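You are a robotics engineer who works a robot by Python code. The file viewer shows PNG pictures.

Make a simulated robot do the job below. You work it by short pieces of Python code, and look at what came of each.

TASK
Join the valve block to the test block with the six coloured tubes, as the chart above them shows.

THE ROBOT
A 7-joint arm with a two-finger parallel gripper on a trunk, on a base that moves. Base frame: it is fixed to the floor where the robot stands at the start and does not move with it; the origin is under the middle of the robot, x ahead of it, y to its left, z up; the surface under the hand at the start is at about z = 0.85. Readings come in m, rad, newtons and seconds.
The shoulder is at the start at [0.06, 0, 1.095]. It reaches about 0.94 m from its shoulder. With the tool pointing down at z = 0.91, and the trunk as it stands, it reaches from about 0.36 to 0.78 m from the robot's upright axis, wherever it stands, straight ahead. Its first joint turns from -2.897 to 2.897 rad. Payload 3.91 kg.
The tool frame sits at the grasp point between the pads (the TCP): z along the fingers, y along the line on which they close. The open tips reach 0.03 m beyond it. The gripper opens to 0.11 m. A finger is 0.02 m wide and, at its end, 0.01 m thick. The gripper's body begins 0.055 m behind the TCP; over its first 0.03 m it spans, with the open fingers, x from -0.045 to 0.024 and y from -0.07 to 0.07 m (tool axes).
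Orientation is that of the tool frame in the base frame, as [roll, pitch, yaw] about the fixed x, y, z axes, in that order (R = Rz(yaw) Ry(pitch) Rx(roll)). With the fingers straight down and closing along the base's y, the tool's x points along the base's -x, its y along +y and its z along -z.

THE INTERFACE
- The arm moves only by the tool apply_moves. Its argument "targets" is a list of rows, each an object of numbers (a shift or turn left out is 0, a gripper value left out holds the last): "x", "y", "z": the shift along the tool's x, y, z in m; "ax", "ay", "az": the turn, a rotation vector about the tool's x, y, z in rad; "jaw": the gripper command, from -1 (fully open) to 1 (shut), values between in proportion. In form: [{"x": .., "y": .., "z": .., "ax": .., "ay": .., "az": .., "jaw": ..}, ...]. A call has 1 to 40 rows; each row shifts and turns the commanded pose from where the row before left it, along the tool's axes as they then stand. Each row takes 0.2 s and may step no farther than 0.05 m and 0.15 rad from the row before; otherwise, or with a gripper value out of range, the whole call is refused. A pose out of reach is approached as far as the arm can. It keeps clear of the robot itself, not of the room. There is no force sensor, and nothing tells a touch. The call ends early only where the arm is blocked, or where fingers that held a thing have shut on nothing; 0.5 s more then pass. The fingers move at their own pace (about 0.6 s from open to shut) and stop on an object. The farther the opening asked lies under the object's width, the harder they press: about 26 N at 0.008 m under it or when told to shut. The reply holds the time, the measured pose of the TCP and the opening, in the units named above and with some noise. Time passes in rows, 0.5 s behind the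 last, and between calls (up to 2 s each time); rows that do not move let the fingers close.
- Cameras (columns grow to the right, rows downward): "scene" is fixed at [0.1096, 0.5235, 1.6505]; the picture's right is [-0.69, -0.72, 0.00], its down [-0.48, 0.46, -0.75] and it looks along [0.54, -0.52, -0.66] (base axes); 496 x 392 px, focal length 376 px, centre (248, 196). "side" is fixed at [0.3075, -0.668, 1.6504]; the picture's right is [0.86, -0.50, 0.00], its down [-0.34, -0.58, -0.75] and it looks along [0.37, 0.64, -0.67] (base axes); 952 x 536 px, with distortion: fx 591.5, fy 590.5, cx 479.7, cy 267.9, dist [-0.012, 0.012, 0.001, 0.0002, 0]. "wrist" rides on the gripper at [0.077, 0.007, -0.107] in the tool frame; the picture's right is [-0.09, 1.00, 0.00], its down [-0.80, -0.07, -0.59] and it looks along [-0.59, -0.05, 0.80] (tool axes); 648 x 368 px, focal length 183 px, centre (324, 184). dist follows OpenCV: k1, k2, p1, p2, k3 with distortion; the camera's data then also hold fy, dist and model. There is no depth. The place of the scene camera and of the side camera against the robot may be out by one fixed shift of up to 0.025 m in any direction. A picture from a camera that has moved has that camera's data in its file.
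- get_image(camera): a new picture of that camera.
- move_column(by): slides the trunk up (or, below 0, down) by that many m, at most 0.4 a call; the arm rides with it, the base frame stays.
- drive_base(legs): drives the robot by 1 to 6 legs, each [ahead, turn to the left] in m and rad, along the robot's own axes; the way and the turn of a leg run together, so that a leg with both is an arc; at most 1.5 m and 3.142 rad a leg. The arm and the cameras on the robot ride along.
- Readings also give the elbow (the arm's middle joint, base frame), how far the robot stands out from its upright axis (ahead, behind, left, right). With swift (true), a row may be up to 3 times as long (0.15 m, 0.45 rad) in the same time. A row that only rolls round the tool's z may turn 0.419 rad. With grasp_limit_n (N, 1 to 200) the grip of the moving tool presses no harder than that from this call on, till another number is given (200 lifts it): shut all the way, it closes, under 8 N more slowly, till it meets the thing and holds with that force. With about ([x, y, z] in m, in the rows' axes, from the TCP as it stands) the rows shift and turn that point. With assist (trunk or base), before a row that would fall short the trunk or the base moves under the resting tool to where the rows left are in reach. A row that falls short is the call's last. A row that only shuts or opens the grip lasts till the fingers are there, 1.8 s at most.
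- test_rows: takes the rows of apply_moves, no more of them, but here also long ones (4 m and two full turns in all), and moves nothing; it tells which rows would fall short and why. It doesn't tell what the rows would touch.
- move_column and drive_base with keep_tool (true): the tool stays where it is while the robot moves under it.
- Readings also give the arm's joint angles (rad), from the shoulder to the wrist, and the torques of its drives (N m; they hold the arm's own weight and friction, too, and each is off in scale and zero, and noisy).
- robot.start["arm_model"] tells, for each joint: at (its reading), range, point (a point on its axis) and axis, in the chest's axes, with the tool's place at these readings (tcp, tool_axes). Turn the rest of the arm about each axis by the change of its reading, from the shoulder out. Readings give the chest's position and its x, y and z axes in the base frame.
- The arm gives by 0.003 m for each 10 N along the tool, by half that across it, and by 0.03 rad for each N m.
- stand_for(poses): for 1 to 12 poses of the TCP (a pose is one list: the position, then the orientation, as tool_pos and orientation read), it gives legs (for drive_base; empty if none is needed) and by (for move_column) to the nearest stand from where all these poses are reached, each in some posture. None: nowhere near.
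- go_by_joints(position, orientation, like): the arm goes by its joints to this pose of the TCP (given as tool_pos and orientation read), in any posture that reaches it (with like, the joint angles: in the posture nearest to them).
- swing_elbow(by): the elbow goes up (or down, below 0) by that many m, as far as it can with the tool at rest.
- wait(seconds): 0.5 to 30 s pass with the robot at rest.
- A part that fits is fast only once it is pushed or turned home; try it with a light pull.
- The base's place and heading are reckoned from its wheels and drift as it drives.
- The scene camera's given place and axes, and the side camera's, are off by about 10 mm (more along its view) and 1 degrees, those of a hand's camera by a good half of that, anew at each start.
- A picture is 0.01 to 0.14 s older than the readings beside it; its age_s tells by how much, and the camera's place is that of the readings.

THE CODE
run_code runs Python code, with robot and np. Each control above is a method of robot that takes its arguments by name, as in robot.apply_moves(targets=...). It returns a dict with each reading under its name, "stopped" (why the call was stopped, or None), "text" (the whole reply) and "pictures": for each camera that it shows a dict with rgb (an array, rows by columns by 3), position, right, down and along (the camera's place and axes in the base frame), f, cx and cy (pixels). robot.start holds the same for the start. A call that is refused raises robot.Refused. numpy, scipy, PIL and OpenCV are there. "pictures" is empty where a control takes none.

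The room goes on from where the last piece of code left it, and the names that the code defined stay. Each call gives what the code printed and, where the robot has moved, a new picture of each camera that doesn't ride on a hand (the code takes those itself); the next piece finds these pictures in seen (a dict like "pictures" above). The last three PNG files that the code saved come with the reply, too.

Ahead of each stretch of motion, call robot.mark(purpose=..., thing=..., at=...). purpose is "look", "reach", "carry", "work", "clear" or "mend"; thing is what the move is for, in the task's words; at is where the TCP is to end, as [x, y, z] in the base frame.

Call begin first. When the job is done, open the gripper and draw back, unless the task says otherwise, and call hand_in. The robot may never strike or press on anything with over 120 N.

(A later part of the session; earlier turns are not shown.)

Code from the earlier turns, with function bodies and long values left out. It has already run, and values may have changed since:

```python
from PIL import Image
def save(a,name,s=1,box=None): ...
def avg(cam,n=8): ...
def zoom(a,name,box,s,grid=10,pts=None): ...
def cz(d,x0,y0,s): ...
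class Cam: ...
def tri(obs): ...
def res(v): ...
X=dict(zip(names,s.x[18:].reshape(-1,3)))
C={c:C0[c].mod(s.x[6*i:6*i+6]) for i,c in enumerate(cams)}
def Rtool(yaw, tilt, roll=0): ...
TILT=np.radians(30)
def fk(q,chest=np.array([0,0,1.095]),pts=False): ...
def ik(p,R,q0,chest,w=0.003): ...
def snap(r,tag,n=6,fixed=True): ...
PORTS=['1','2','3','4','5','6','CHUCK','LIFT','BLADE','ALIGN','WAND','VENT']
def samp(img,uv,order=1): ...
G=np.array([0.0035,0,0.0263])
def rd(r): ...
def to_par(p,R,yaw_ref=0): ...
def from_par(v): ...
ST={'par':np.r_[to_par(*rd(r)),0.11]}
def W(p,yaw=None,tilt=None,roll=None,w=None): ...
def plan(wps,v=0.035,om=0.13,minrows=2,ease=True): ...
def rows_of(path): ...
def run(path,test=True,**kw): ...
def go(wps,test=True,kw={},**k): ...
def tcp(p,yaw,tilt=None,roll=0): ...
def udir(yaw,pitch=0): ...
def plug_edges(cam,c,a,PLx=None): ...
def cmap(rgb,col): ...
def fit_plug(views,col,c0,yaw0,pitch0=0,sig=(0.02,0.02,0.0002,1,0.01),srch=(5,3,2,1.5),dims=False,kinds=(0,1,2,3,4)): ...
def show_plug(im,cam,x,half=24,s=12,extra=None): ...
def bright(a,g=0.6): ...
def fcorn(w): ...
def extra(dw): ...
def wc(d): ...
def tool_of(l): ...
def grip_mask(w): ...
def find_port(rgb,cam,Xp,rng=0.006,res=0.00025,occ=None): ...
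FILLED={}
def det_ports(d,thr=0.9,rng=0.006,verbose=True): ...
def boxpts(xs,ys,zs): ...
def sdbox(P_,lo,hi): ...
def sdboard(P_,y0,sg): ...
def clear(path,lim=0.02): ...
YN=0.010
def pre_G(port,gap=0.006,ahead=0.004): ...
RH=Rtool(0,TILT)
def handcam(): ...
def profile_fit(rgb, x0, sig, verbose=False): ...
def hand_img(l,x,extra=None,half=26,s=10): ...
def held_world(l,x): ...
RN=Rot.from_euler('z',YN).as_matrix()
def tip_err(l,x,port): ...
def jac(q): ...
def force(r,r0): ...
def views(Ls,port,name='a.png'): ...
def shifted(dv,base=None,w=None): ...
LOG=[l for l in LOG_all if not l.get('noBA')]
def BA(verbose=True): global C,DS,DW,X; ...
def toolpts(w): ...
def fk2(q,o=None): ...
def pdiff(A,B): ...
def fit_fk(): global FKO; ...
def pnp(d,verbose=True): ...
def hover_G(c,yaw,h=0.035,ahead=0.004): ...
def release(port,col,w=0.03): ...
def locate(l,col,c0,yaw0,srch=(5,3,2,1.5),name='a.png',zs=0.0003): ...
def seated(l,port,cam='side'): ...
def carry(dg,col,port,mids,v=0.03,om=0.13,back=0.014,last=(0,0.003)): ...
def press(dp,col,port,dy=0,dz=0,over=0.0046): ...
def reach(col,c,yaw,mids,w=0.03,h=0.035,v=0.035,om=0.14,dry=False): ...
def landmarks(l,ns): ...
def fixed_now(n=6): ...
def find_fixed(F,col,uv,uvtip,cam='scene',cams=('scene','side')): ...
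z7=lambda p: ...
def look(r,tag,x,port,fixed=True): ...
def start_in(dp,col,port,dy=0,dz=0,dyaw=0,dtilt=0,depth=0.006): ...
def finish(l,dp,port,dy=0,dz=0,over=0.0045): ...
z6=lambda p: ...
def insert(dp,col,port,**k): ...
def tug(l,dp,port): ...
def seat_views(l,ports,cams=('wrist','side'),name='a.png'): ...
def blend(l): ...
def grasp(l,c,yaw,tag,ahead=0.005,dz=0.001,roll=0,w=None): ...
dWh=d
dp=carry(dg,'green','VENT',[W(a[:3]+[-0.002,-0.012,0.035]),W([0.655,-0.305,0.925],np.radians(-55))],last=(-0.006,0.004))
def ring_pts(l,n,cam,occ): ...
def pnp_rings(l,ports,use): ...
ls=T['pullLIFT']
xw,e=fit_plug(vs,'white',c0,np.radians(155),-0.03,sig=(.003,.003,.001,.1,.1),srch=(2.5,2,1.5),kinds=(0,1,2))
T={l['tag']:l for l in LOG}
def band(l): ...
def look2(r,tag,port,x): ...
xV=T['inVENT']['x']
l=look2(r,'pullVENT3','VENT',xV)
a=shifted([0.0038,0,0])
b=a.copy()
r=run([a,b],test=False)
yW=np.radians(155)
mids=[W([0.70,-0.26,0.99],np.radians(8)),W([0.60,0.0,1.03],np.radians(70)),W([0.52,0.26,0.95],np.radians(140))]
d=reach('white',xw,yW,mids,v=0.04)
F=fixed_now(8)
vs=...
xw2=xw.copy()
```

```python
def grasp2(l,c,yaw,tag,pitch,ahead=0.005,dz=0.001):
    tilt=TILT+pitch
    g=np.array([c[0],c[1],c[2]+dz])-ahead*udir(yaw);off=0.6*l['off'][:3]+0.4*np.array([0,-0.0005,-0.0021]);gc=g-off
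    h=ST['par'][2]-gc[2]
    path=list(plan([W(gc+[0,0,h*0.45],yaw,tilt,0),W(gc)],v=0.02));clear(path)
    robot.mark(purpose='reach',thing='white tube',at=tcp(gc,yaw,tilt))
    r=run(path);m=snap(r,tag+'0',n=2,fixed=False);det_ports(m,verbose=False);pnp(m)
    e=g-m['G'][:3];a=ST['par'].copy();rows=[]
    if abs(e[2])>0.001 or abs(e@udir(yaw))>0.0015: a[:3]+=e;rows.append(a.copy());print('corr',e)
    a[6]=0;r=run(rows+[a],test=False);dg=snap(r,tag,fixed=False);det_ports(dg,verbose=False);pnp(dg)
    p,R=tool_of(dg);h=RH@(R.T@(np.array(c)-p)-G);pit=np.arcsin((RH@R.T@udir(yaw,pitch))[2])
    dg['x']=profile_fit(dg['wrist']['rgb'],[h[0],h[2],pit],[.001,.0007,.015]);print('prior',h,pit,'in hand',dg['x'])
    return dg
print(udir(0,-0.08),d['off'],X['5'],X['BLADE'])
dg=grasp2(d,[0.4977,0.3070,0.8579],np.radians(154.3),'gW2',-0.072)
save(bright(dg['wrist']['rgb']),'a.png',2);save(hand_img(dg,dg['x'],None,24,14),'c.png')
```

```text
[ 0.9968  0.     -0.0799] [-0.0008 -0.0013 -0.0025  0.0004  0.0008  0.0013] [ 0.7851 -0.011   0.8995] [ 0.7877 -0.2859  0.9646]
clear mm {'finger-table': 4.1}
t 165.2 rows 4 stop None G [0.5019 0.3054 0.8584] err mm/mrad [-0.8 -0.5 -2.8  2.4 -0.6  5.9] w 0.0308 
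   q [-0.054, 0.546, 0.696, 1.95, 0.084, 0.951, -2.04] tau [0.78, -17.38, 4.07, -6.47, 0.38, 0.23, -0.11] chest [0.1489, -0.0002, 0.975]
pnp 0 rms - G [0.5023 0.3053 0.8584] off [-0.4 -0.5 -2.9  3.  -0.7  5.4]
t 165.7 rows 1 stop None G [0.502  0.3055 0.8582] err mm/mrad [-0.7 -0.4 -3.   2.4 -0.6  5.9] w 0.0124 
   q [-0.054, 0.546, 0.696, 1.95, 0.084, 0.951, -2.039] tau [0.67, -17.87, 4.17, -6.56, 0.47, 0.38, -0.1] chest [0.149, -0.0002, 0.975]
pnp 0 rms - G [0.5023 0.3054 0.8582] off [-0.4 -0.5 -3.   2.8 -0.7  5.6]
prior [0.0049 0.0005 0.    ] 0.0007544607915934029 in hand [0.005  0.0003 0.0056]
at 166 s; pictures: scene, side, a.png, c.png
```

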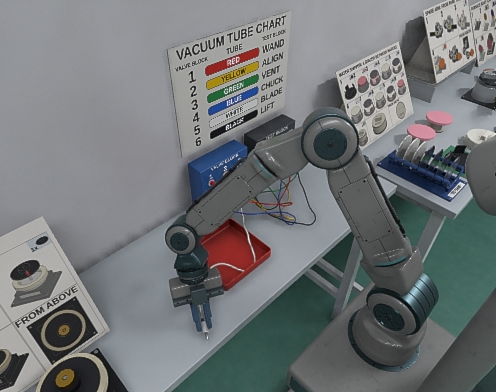

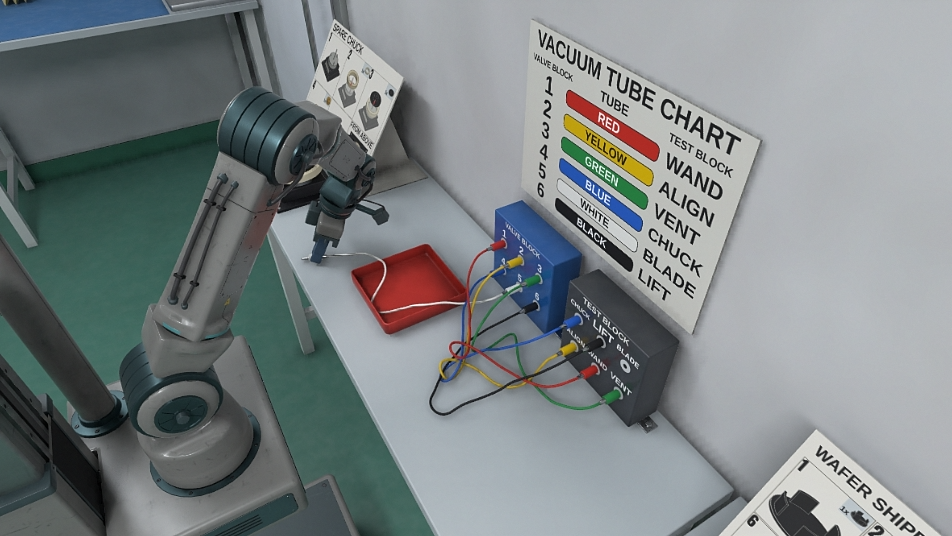

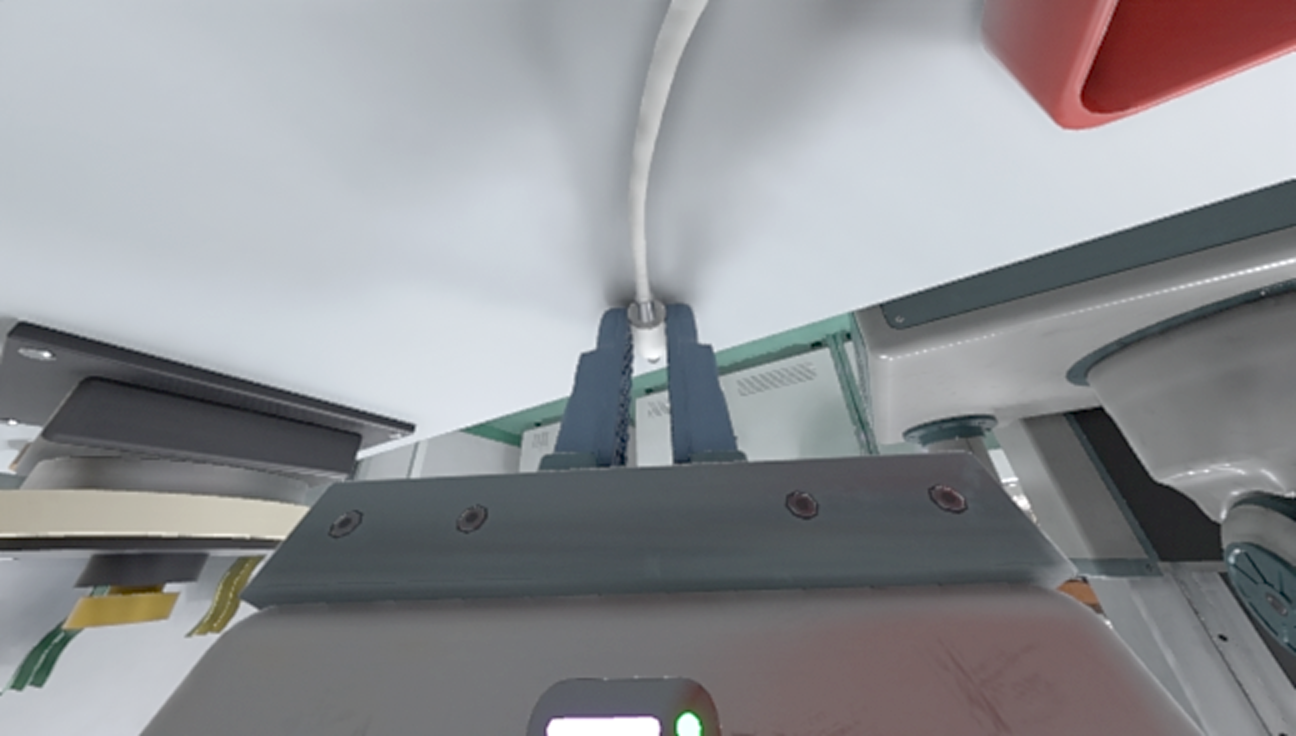

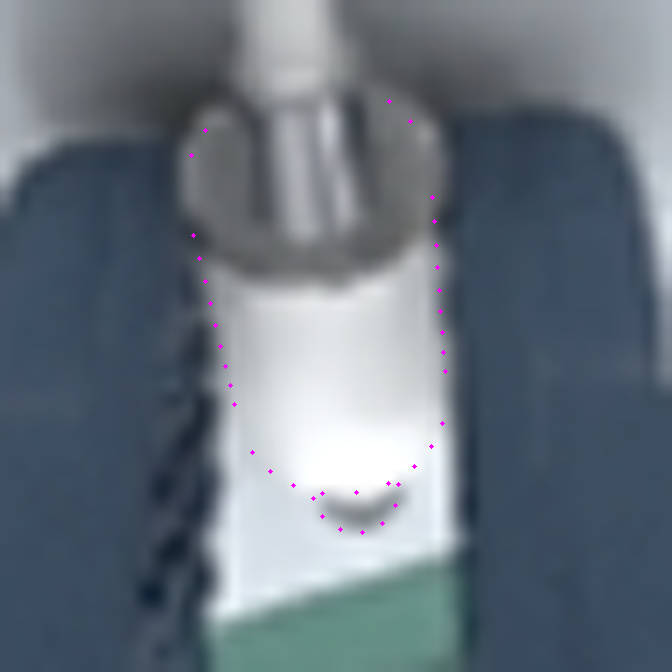

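```python
rad=np.radians
mids=[W([0.510,0.295,0.93],rad(150),TILT,0),W([0.55,0.20,1.05],rad(120),TILT,0),W([0.60,0.0,1.10],rad(65),TILT,0),W([0.665,-0.22,1.04],rad(15),TILT,0)]
dp=carry(dg,'white','BLADE',mids,v=0.034,om=0.14,last=(0,0.004))
```

```text
clear mm {'finger-table': 4.1}
t 171.6 rows 27 stop None G [ 0.7492 -0.2878  0.964 ] err mm/mrad [-0.  -1.5 -2.8  1.9 -3.6  2.2] w 0.0124 
   q [0.709, 0.431, 0.145, 1.653, 0.374, 0.656, -0.85] tau [1.09, -21.24, 1.2, -9.24, 0.45, -0.57, -0.12] chest [0.149, -0.0004, 0.9751]
pnp 0 rms - G [ 0.7488 -0.2877  0.964 ] off [-0.4 -1.4 -2.8  2.6 -3.8  0.9]
in hand [0.0052 0.0004 0.0147]
tip rel port mm [-5.29 -1.27  0.14] yaw,pitch deg [0.15 0.63]
at 172 s; pictures: scene, side, b.png, a.png, c.png
```

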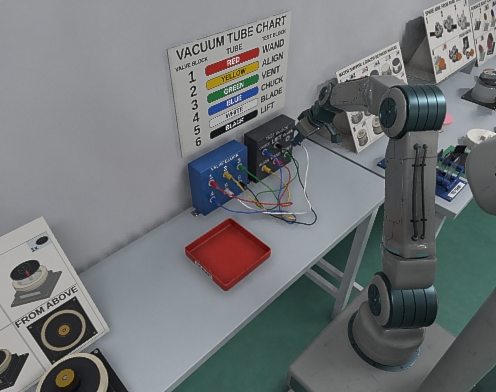

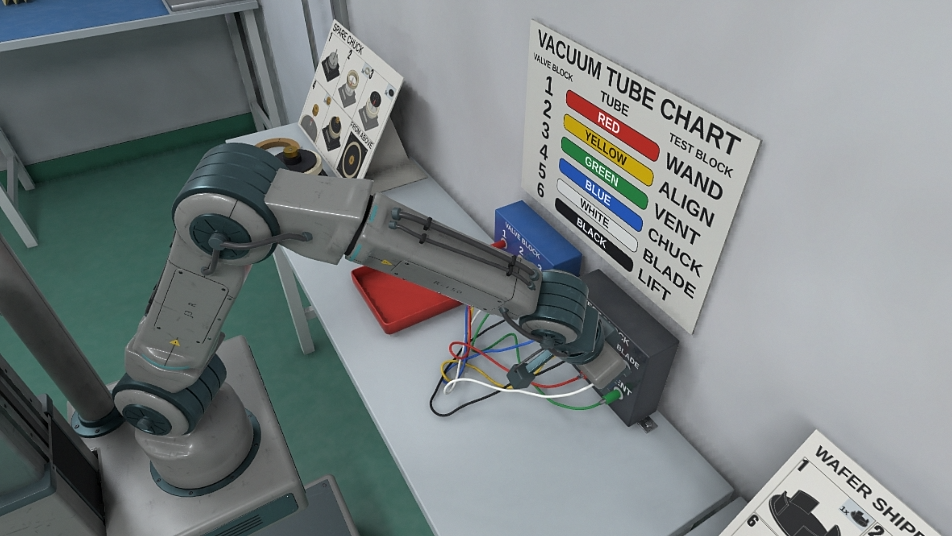

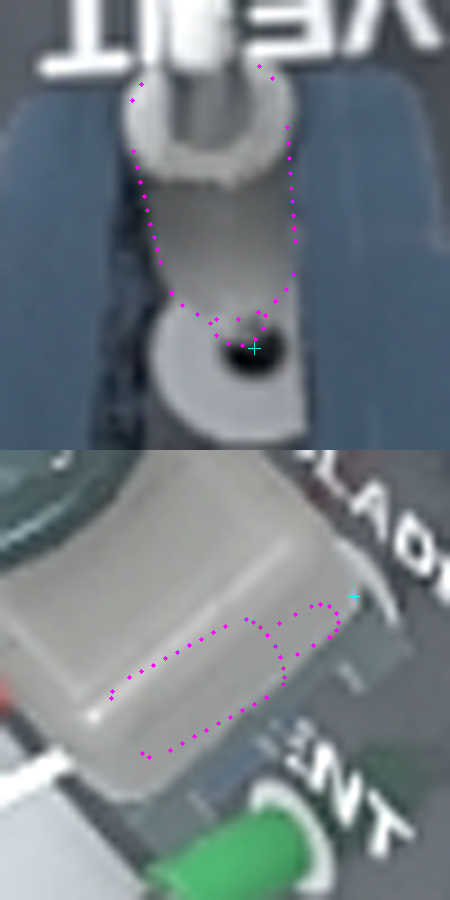

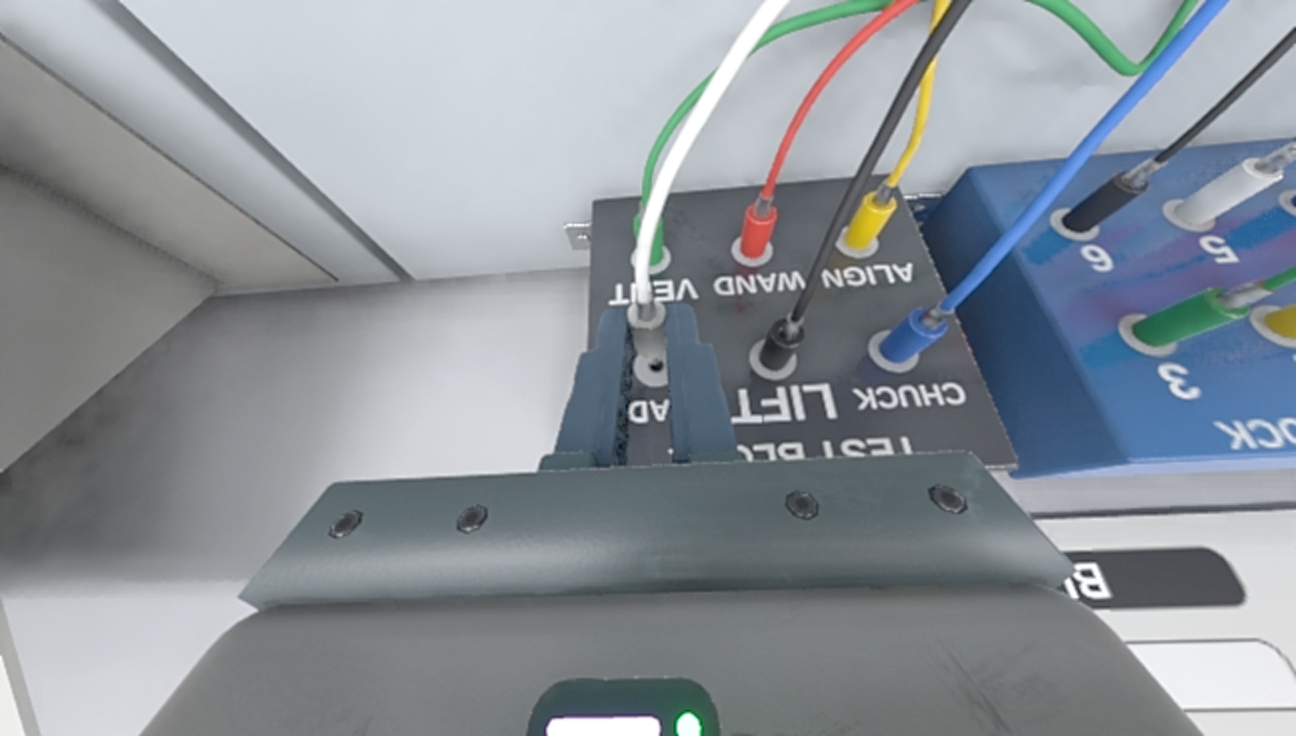

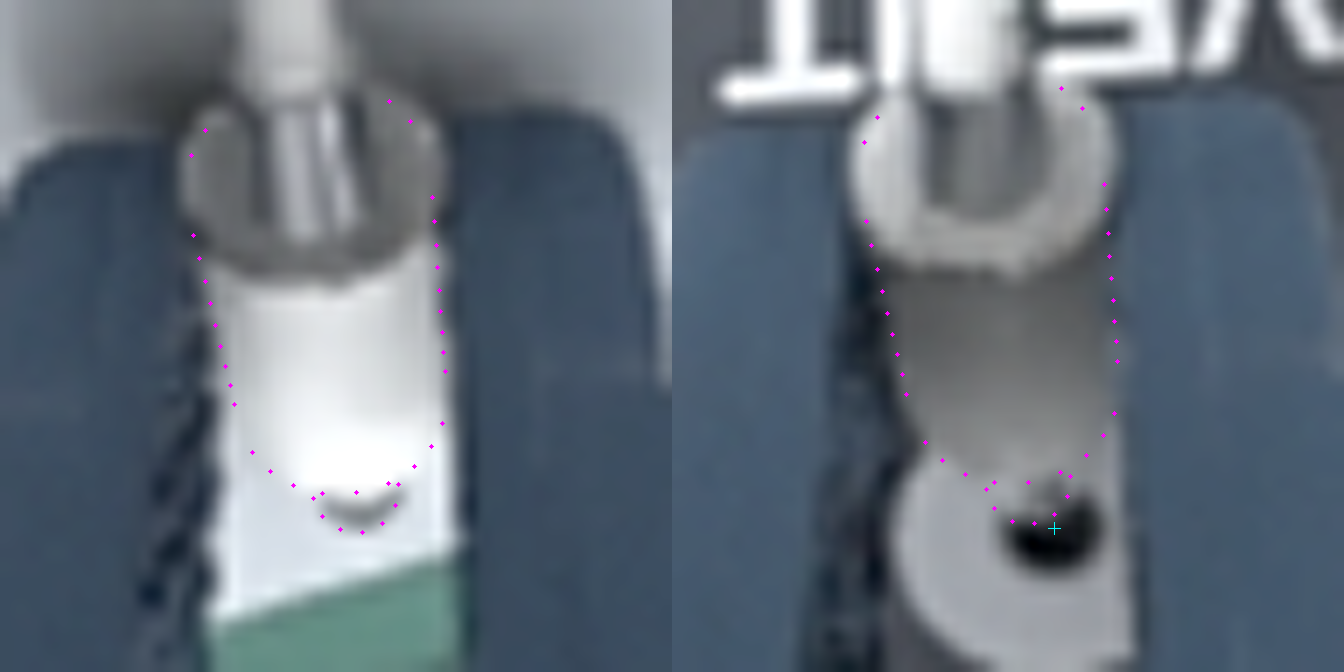

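```python
pnp_rings(dp,list(dp['filled']),['CHUCK','LIFT','ALIGN','WAND','VENT','BLADE'])
dp['x']=0.5*(dp['x']+dg['x'])
dp['t'],dp['a']=tip_err(dp,dp['x'],'BLADE')
dp['lag']=RN.T@(to_par(*tool_of(dp))[:3]-ST['par'][:3]);print(dp['lag'])
ph=np.linspace(0,2*np.pi,13)[:-1]
ex=[wc(dp).proj(X['BLADE'])]+[wc(dp).proj(X['BLADE']+0.01075*np.array([0,np.cos(a),np.sin(a)])) for a in ph]
save(hand_img(dp,dp['x'],ex,28,14),'c.png')
```

```text
preBLADE {'CHUCK': 23, 'LIFT': 23, 'ALIGN': 22, 'WAND': 24, 'VENT': 20, 'BLADE': 5} dr -0.01 G [ 0.7483 -0.2876  0.9639]
tip rel port mm [-5.86 -1.16 -0.24] yaw,pitch deg [0.15 0.33]
[-0.0009 -0.0012 -0.003 ]
at 172 s; pictures: c.png
```

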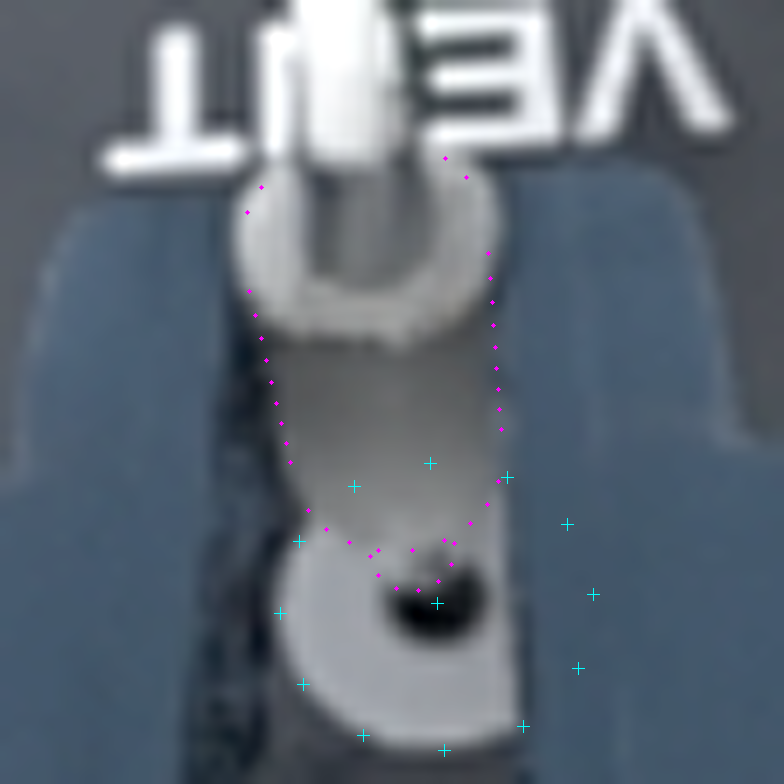

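```python
li=insert(dp,'white','BLADE',dy=0,dz=0.0001,over=0.0046)
```

```text
push 25.1 1.2 0.0
t 173.1 rows 6 stop None G [ 0.7709 -0.2864  0.9647] err mm/mrad [ -3.5  -1.5  -2.2   4.3 -12.6   3.1] w 0.0124 
   q [0.663, 0.478, 0.126, 1.573, 0.34, 0.688, -0.794] tau [-1.4, -20.21, 2.99, -13.16, 1.32, -3.06, -0.05] chest [0.1475, 0.0004, 0.9748]
pnp 0 rms - G [ 0.7703 -0.2862  0.9646] off [ -4.   -1.3  -2.3   5.  -12.6   2.9]
in hand [0.0144 0.0008 0.0128]
tip rel port mm [25.47  0.09  0.68] yaw,pitch deg [0.29 0.02]
force [14.741  -3.4412 -1.894 ]
at 173 s; pictures: scene, side, a.png
```

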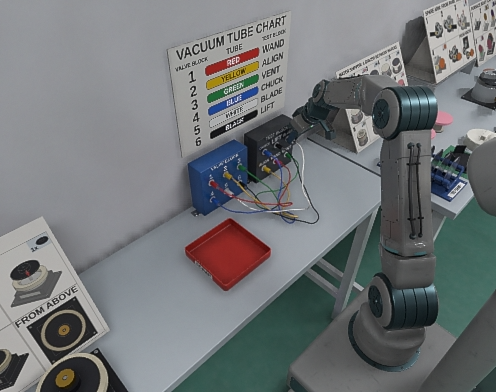

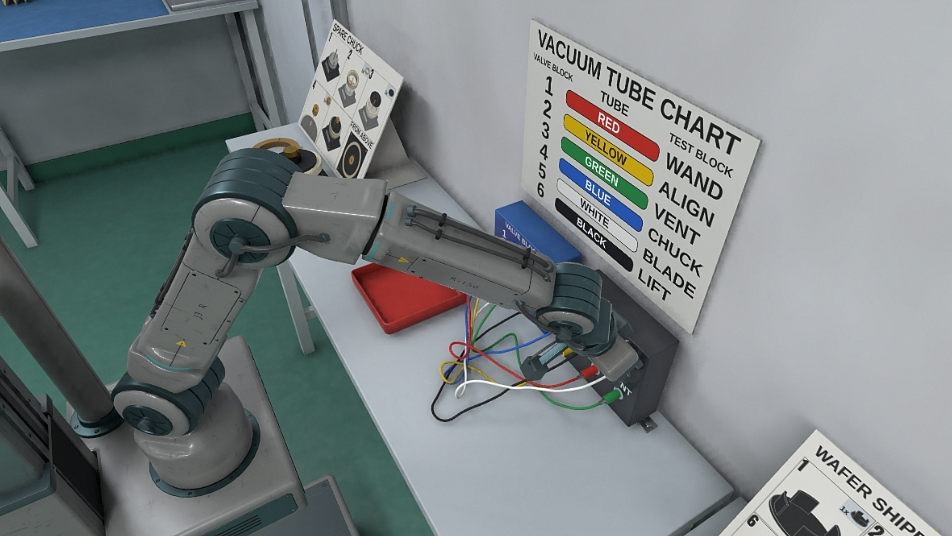

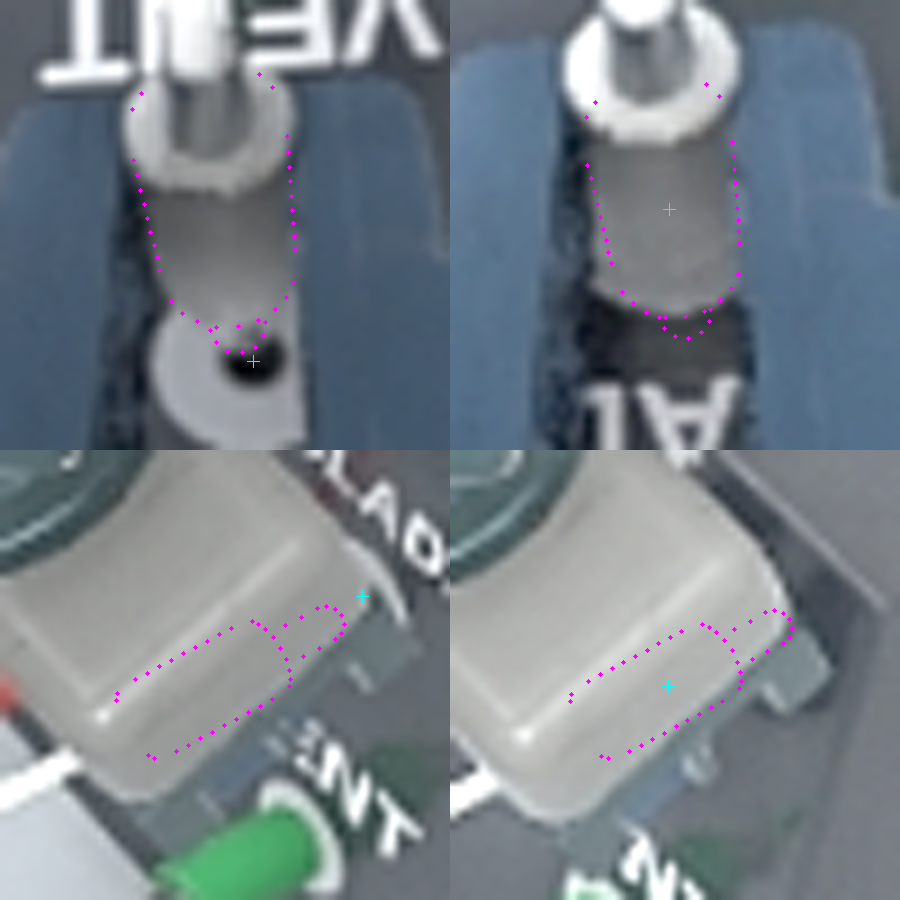

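```python
pnp_rings(li,list(li['filled'])+['BLADE'],['CHUCK','LIFT','ALIGN','WAND','VENT','BLADE'])
li['x']=dp['x'].copy();li['t'],li['a']=tip_err(li,li['x'],'BLADE')
li['lag']=RN.T@(to_par(*tool_of(li))[:3]-ST['par'][:3]);print(li['lag'])
save(np.hstack([hand_img(dp,dp['x'],None,24,14),hand_img(li,li['x'],[wc(li).proj(X['BLADE'])],24,14)]),'c.png')
```

```text
inBLADE {'CHUCK': 24, 'LIFT': 24, 'ALIGN': 23, 'WAND': 24, 'VENT': 20, 'BLADE': 4} dr -0.03 G [ 0.7688 -0.2864  0.965 ]
tip rel port mm [14.61 -0.16  0.61] yaw,pitch deg [ 0.28 -0.17]
[-0.0056 -0.0015 -0.0019]
at 173 s; pictures: c.png
```

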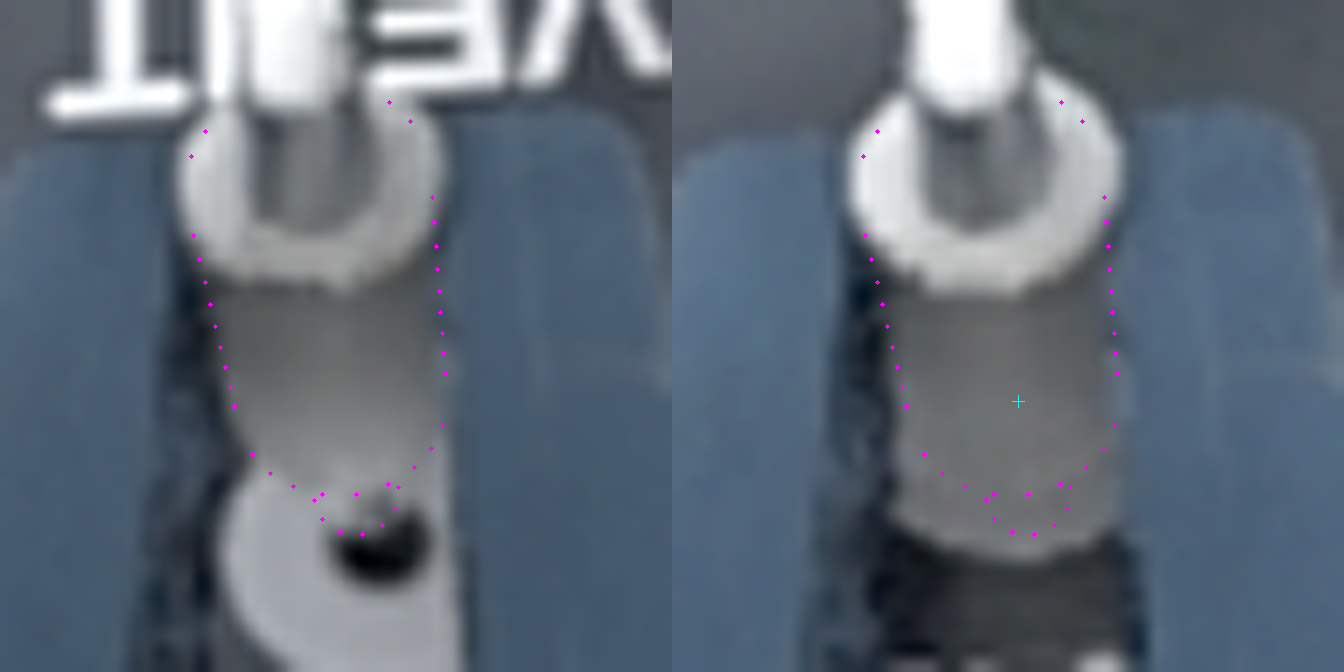

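```python
D=max(li['lag'][0]-0.002,-(14.7/2800+0.002));print(D)
r=run([shifted([D*.6,0,0]),shifted([D,0,0])])
lp=look2(r,'pullBLADE','BLADE',dp['x'])
print('hand moved',np.round((lp['G']-li['G'])[:3]*1000,2))
save(np.hstack([hand_img(li,li['x'],[wc(li).proj(X['BLADE'])],24,14),hand_img(lp,lp['x'],[wc(lp).proj(X['BLADE'])],24,14)]),'c.png')
print([ (l['tag'],np.round(l['t']*1000,1)) for l in LOG if 't' in l and ('VENT' in l['tag'] or 'LIFT' in l['tag'])])
```

```text
-0.0072499999999999995
t 173.8 rows 2 stop None G [ 0.7708 -0.2862  0.9644] err mm/mrad [ 3.7 -1.3 -2.5  0.8  0.4 -1.4] w 0.0123 
   q [0.672, 0.469, 0.133, 1.592, 0.353, 0.665, -0.806] tau [0.55, -19.81, 1.77, -7.04, 0.31, 0.38, -0.13] chest [0.1493, -0.0011, 0.9752]
pullBLADE {'3': 24, '6': 24, 'CHUCK': 24, 'LIFT': 23, 'BLADE': 4, 'ALIGN': 24, 'WAND': 23, 'VENT': 20} dr -0.03 G [ 0.7687 -0.2863  0.9646]
tip rel port mm [14.51 -0.12  0.68] yaw,pitch deg [0.03 0.55]
dist 18.99 lag [ 1.6 -1.3 -2.3] band [182.4, 184.1, 1.7] force [-2.6995  2.5362 -2.2546]
hand moved [-0.1   0.19 -0.36]
[('preLIFT', array([-5.9,  0.4, -0.3])), ('inLIFT', array([15.4, -0.1, -0. ])), ('pullLIFT', array([15.4, -0. ,  0.1])), ('preVENT', array([-4.5,  0.3,  0.7])), ('inVENT', array([14.1,  0.4,  0.8])), ('pullVENT', array([23.5,  0.4,  1.6])), ('inVENT2', array([14.5,  0.1,  0.8])), ('pullVENT2', array([12.5, -0.3,  1.2])), ('pullVENT3', array([13.5,  0.2,  0.6]))]
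at 174 s; pictures: scene, side, c.png
```

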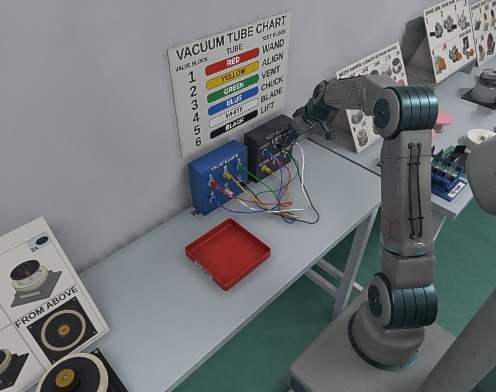

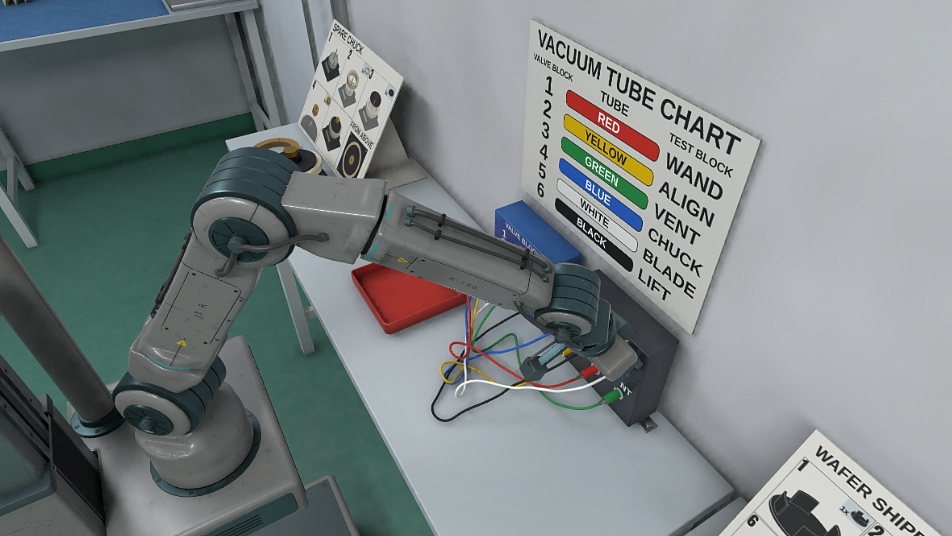

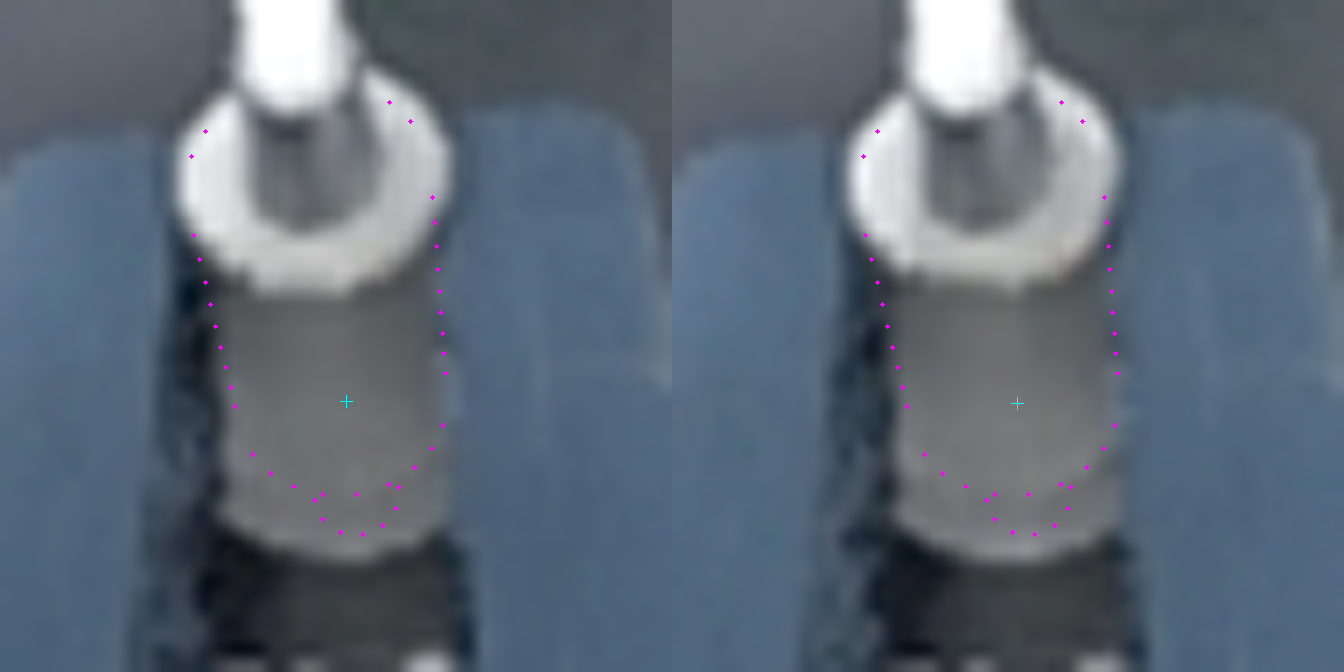

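```python
tags={l['tag']:l for l in LOG}
print([t for t in tags if t.startswith(('in','pull'))])
for t in tags:
    if t.startswith('pull'):
        p=t[4:].rstrip('23') if not t[4:].isdigit() else t[4:]
        if 'pre'+p in tags: print(t,np.round(force(tags[t]['r'],tags['pre'+p]['r']),1), np.round(tags[t].get('lag',np.zeros(3))*1000,1), np.round(tags[t].get('t',np.zeros(3))*1000,1))
a=tags.get('pull5',tags.get('in5'))
save(np.hstack([hand_img(a,a['x'],None,24,14),hand_img(lp,lp['x'],None,24,14)]),'c.png');print(a['x'],a['G'],X['5'])
```

```text
['in6b', 'in5', 'pull5', 'in3', 'pull3', 'in2', 'pull2', 'inALIGN', 'pullALIGN', 'inCHUCK', 'pullCHUCK', 'in4', 'pull4', 'in1', 'pull1', 'inWAND', 'pullWAND', 'inLIFT', 'pullLIFT', 'inVENT', 'pullVENT', 'inVENT2', 'pullVENT2', 'pullVENT3', 'inBLADE', 'pullBLADE']
pull5 [-12.9  -1.    2.2] [ 2.2  0.1 -1.5] [14.5  0.6  0.4]
pull3 [-3.1  0.7  1.6] [ 0.7 -0.8 -2.3] [14.7  0.3  0.5]
pull2 [-3.7 -0.1  4.8] [ 1.9 -0.  -3.5] [14.6  1.   0.9]
pullALIGN [-2.3 -0.2 -0.2] [ 1.2 -0.1 -1.9] [16.1 -0.5 -0.1]
pullCHUCK [-5.3  1.8 -0.4] [ 1.5 -0.6 -2.2] [15.4 -0.1  0.1]
pull4 [-4.9 -0.9  3.3] [ 1.5 -0.7 -2.5] [14.9 -0.2  0.1]
pull1 [-3.2  1.3 -0.5] [ 1.  -0.5 -1.7] [15.3  0.3  0.4]
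pullWAND [-5.6  1.1  3. ] [ 1.3  0.1 -2. ] [15.4 -0.2  0.3]
pullLIFT [-2.9 -1.2  1.5] [ 1.7 -0.  -2.1] [15.4 -0.   0.1]
pullVENT [-3.   1.5 -2. ] [ 1.3  0.2 -1.4] [23.5  0.4  1.6]
pullVENT2 [-5.7  3.9 -1.8] [ 1.7 -0.4 -1. ] [12.5 -0.3  1.2]
pullVENT3 [-10.9   4.   -2.5] [ 4.4  0.1 -1.6] [13.5  0.2  0.6]
pullBLADE [-2.7  2.5 -2.3] [ 1.6 -1.3 -2.3] [14.5 -0.1  0.7]
[ 0.0033 -0.0003 -0.0013] [ 0.7677 -0.0106  0.9     0.0108  0.5316 -0.0021] [ 0.7851 -0.011   0.8995]
at 174 s; pictures: c.png
```

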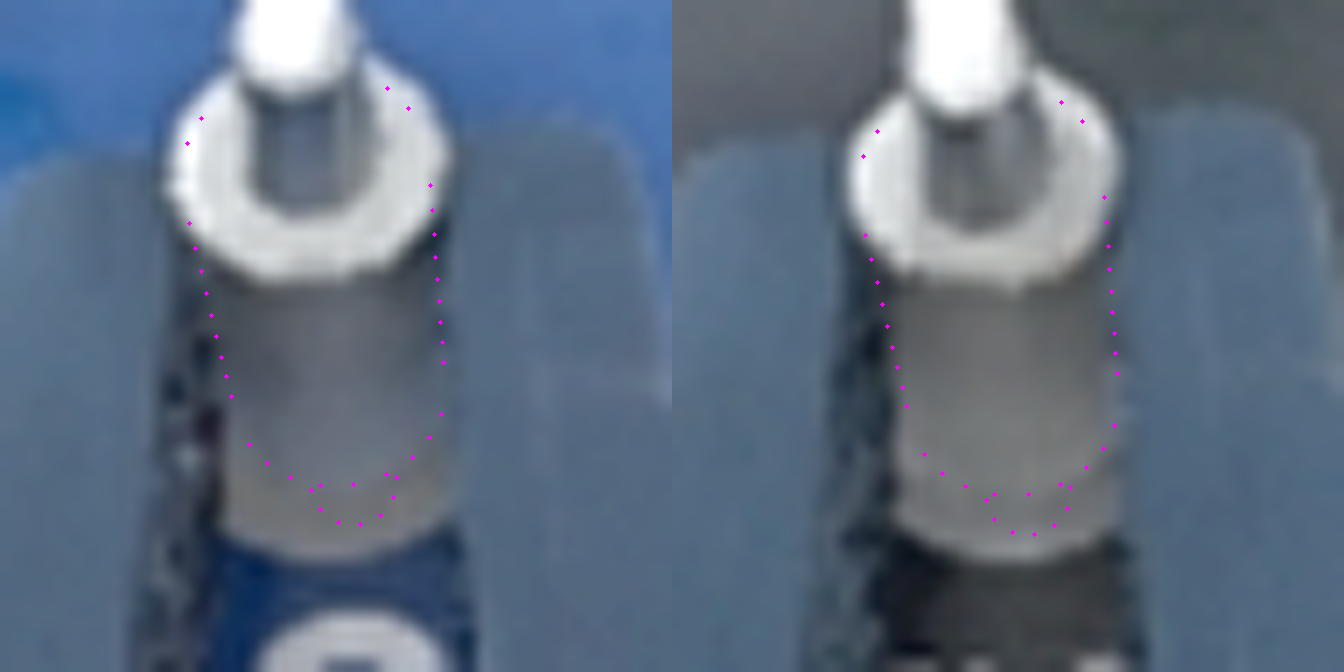

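```python
r=run([shifted([-0.0018,0,0])])
lp2=look2(r,'pullBLADE2','BLADE',dp['x'])
print('hand moved',np.round((lp2['G']-li['G'])[:3]*1000,2))
save(np.hstack([hand_img(lp,lp['x'],[wc(lp).proj(X['BLADE'])],24,14),hand_img(lp2,lp2['x'],[wc(lp2).proj(X['BLADE'])],24,14)]),'c.png')
```

```text
t 174.1 rows 1 stop None G [ 0.7708 -0.2862  0.9644] err mm/mrad [ 5.4 -1.2 -2.5  2.3  1.4 -0.5] w 0.0123 
   q [0.674, 0.468, 0.134, 1.595, 0.354, 0.663, -0.808] tau [1.2, -20.99, 0.89, -6.67, -0.05, 0.98, -0.15] chest [0.1497, -0.0011, 0.9751]
pullBLADE2 {'3': 23, '6': 24, 'CHUCK': 24, 'LIFT': 23, 'BLADE': 4, 'ALIGN': 24, 'WAND': 23, 'VENT': 20} dr -0.04 G [ 0.7687 -0.2862  0.9646]
tip rel port mm [14.5  -0.11  0.69] yaw,pitch deg [0.02 0.63]
dist 19.0 lag [ 3.3 -1.3 -2.3] band [182.4, 184.1, 1.7] force [-6.8664  3.1474 -0.2802]
hand moved [-0.11  0.2  -0.39]
at 174 s; pictures: scene, side, c.png
```

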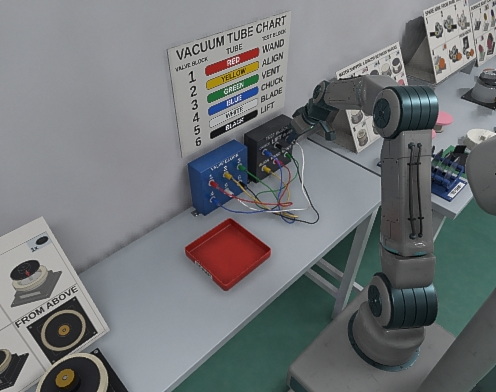

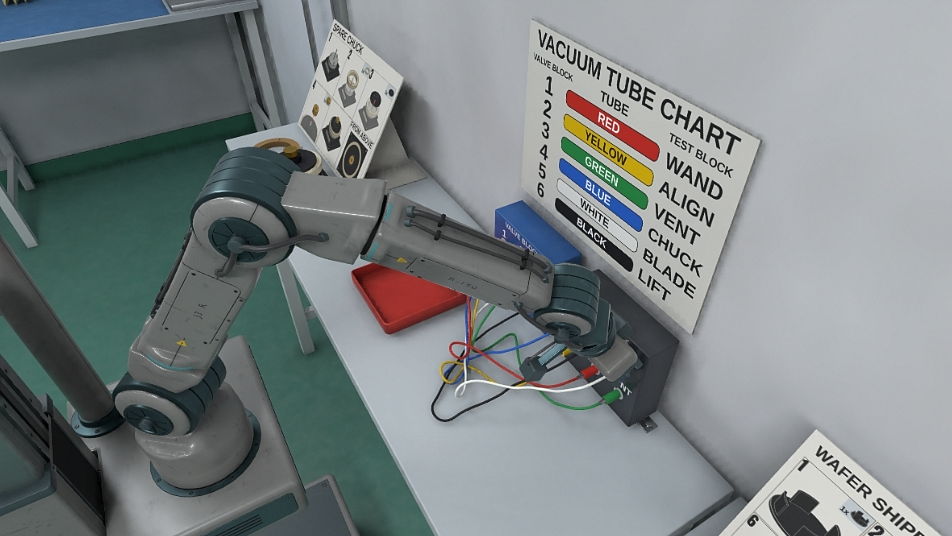

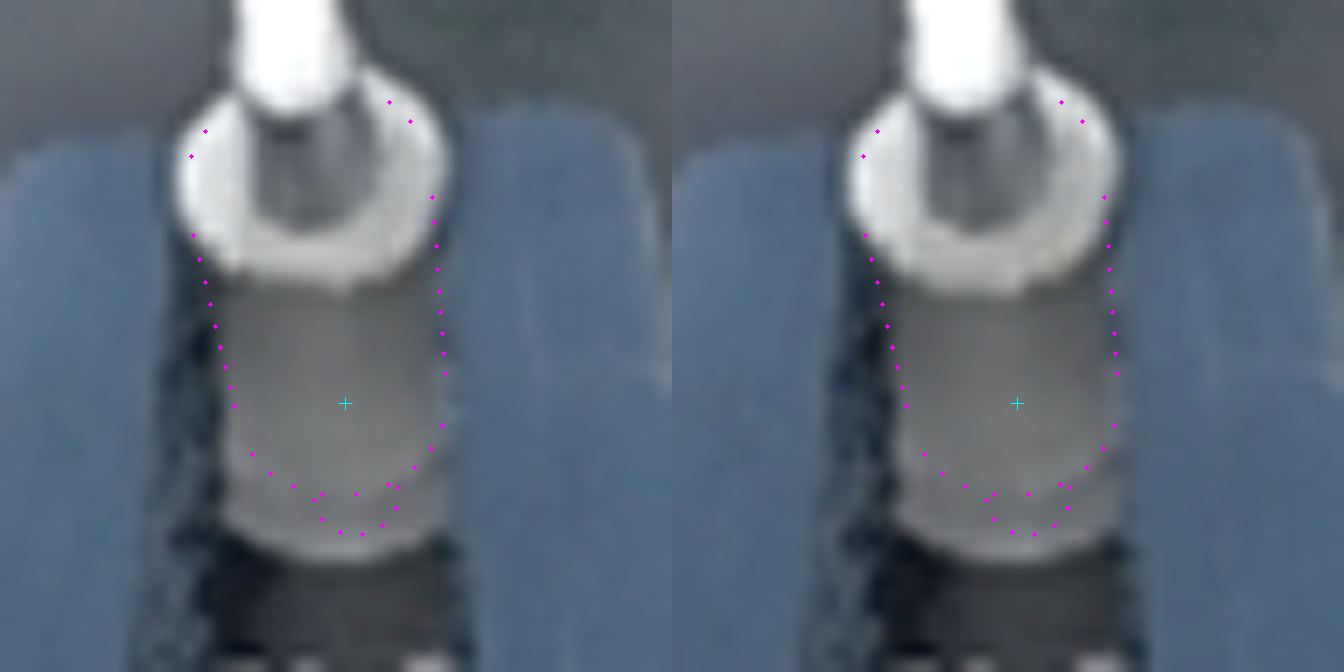

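```python
release('BLADE','white')
g0=ST['par'][:3].copy();gE=np.array([0.58,-0.21,1.10])
robot.mark(purpose='clear',thing='white tube',at=tcp(gE,YN))
path=plan([W(g0+[-0.017,0,0.028],YN,TILT,0,0.03),W(g0+[-0.06,0.012,0.075],YN,TILT,0,0.05),W(gE,YN,TILT,0,0.11)],v=0.034)
clear(path);r=run(path)
F=snap(r,'final')
save(bright(F['wrist']['rgb']),'a.png',2)
```

```text
t 174.7 rows 1 stop None G [ 0.767  -0.2862  0.9662] err mm/mrad [ 1.7 -1.2 -0.7  0.3  3.4 -0.5] w 0.0303 
   q [0.677, 0.463, 0.136, 1.604, 0.358, 0.658, -0.813] tau [0.8, -20.77, 0.59, -9.74, 0.2, -0.36, -0.08] chest [0.1491, -0.001, 0.9751]
clear mm {'finger-test': 7.9, 'finger-plugLIFT': 19.6, 'finger-plugBLADE': 7.4}
t 176.9 rows 9 stop None G [ 0.5801 -0.2105  1.0977] err mm/mrad [ 0.1 -0.5 -2.3  3.8  3.4 -1.4] w 0.1094 
   q [0.782, -0.134, 0.079, 1.974, 0.433, 0.932, -0.908] tau [0.64, -7.15, -0.4, -10.3, 0.37, -0.31, -0.07] chest [0.149, -0.0008, 0.9751]
at 177 s; pictures: scene, side, a.png
```

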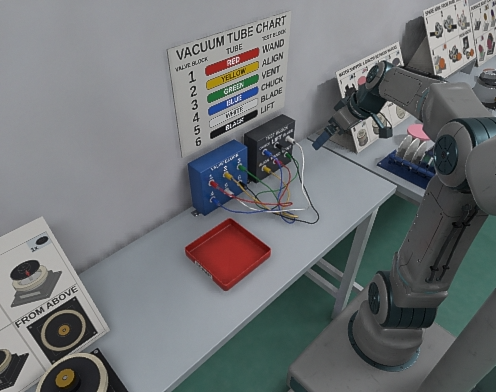

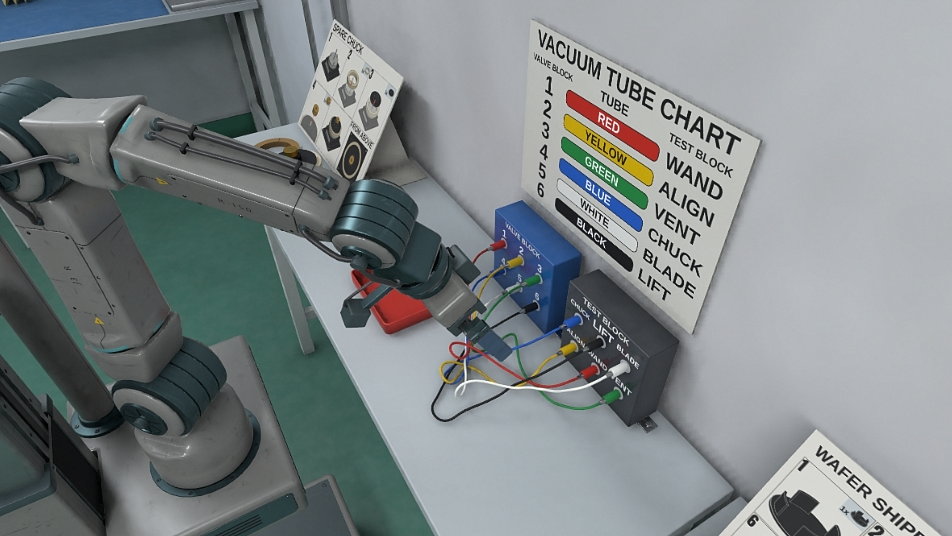

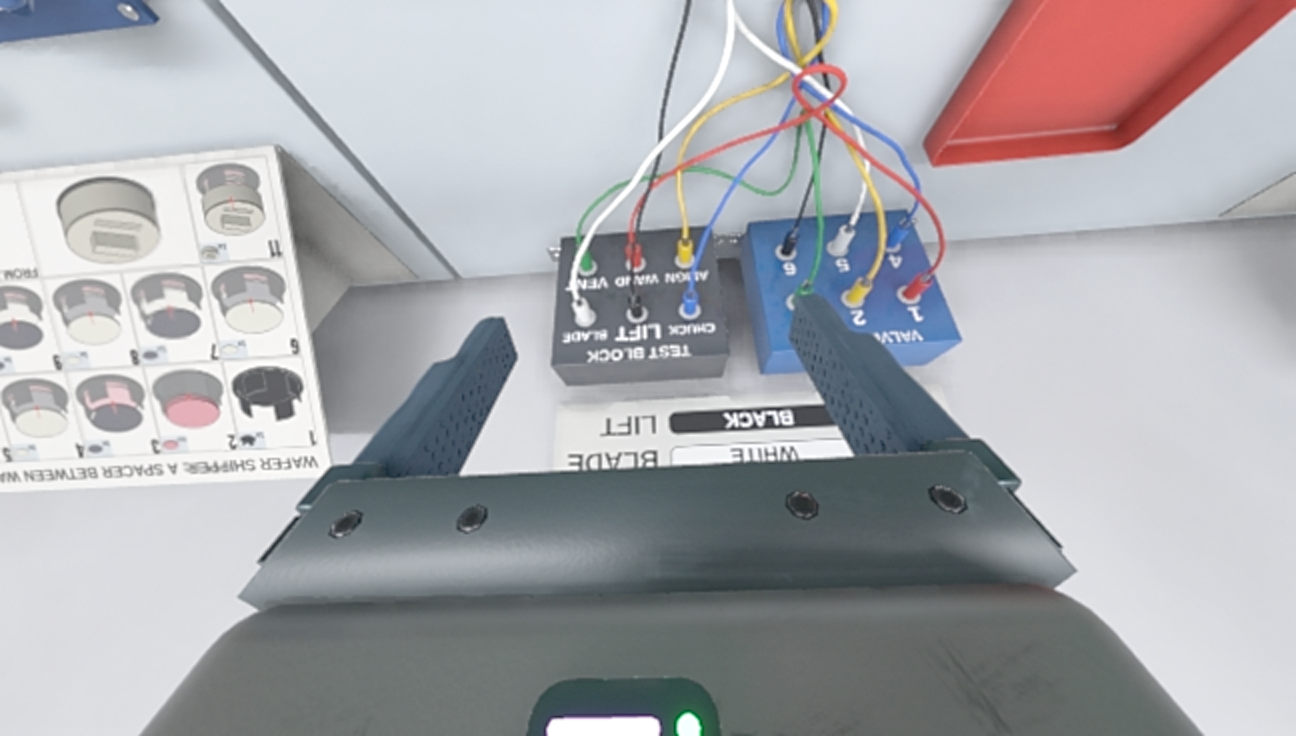

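```python
for p in ['1','2','3','4','5','6','CHUCK','LIFT','BLADE','ALIGN','WAND','VENT']:
    try: seated(F,p)
    except Exception as e: print(p,'fit failed',e)
seat_views(F,['1','2','3','4','5','6'],('side',),'t1.png');seat_views(F,['CHUCK','LIFT','BLADE','ALIGN','WAND','VENT'],('side',),'t2.png')
A1=np.array(Image.open('t1.png'));A2=np.array(Image.open('t2.png'));w=A1.shape[1]//2
save(np.vstack([A1[:,:w],A1[:,w:],A2[:,:w],A2[:,w:]]),'a.png')
zoom(F['side'],'b.png',(410,10,780,440),3,grid=0)
c=zoom(F['wrist'],None,(260,0,500,200),5,grid=0);save(np.ascontiguousarray(c[::-1,::-1]),'c.png')
```

```text
1 red gap mm 0.88 rms 0.25
2 yellow gap mm 1.11 rms 0.42
3 green gap mm 1.08 rms 0.22
4 blue gap mm 0.55 rms 0.18
5 white gap mm -2.52 rms 0.21
6 black gap mm 0.61 rms 0.12
CHUCK blue gap mm 0.77 rms 0.28
LIFT black gap mm 0.32 rms 0.17
BLADE white gap mm -2.92 rms 0.32
ALIGN yellow gap mm 1.1 rms 0.19
WAND red gap mm 0.98 rms 0.33
VENT green gap mm 1.38 rms 0.36
at 177 s; pictures: a.png, b.png, c.png
```

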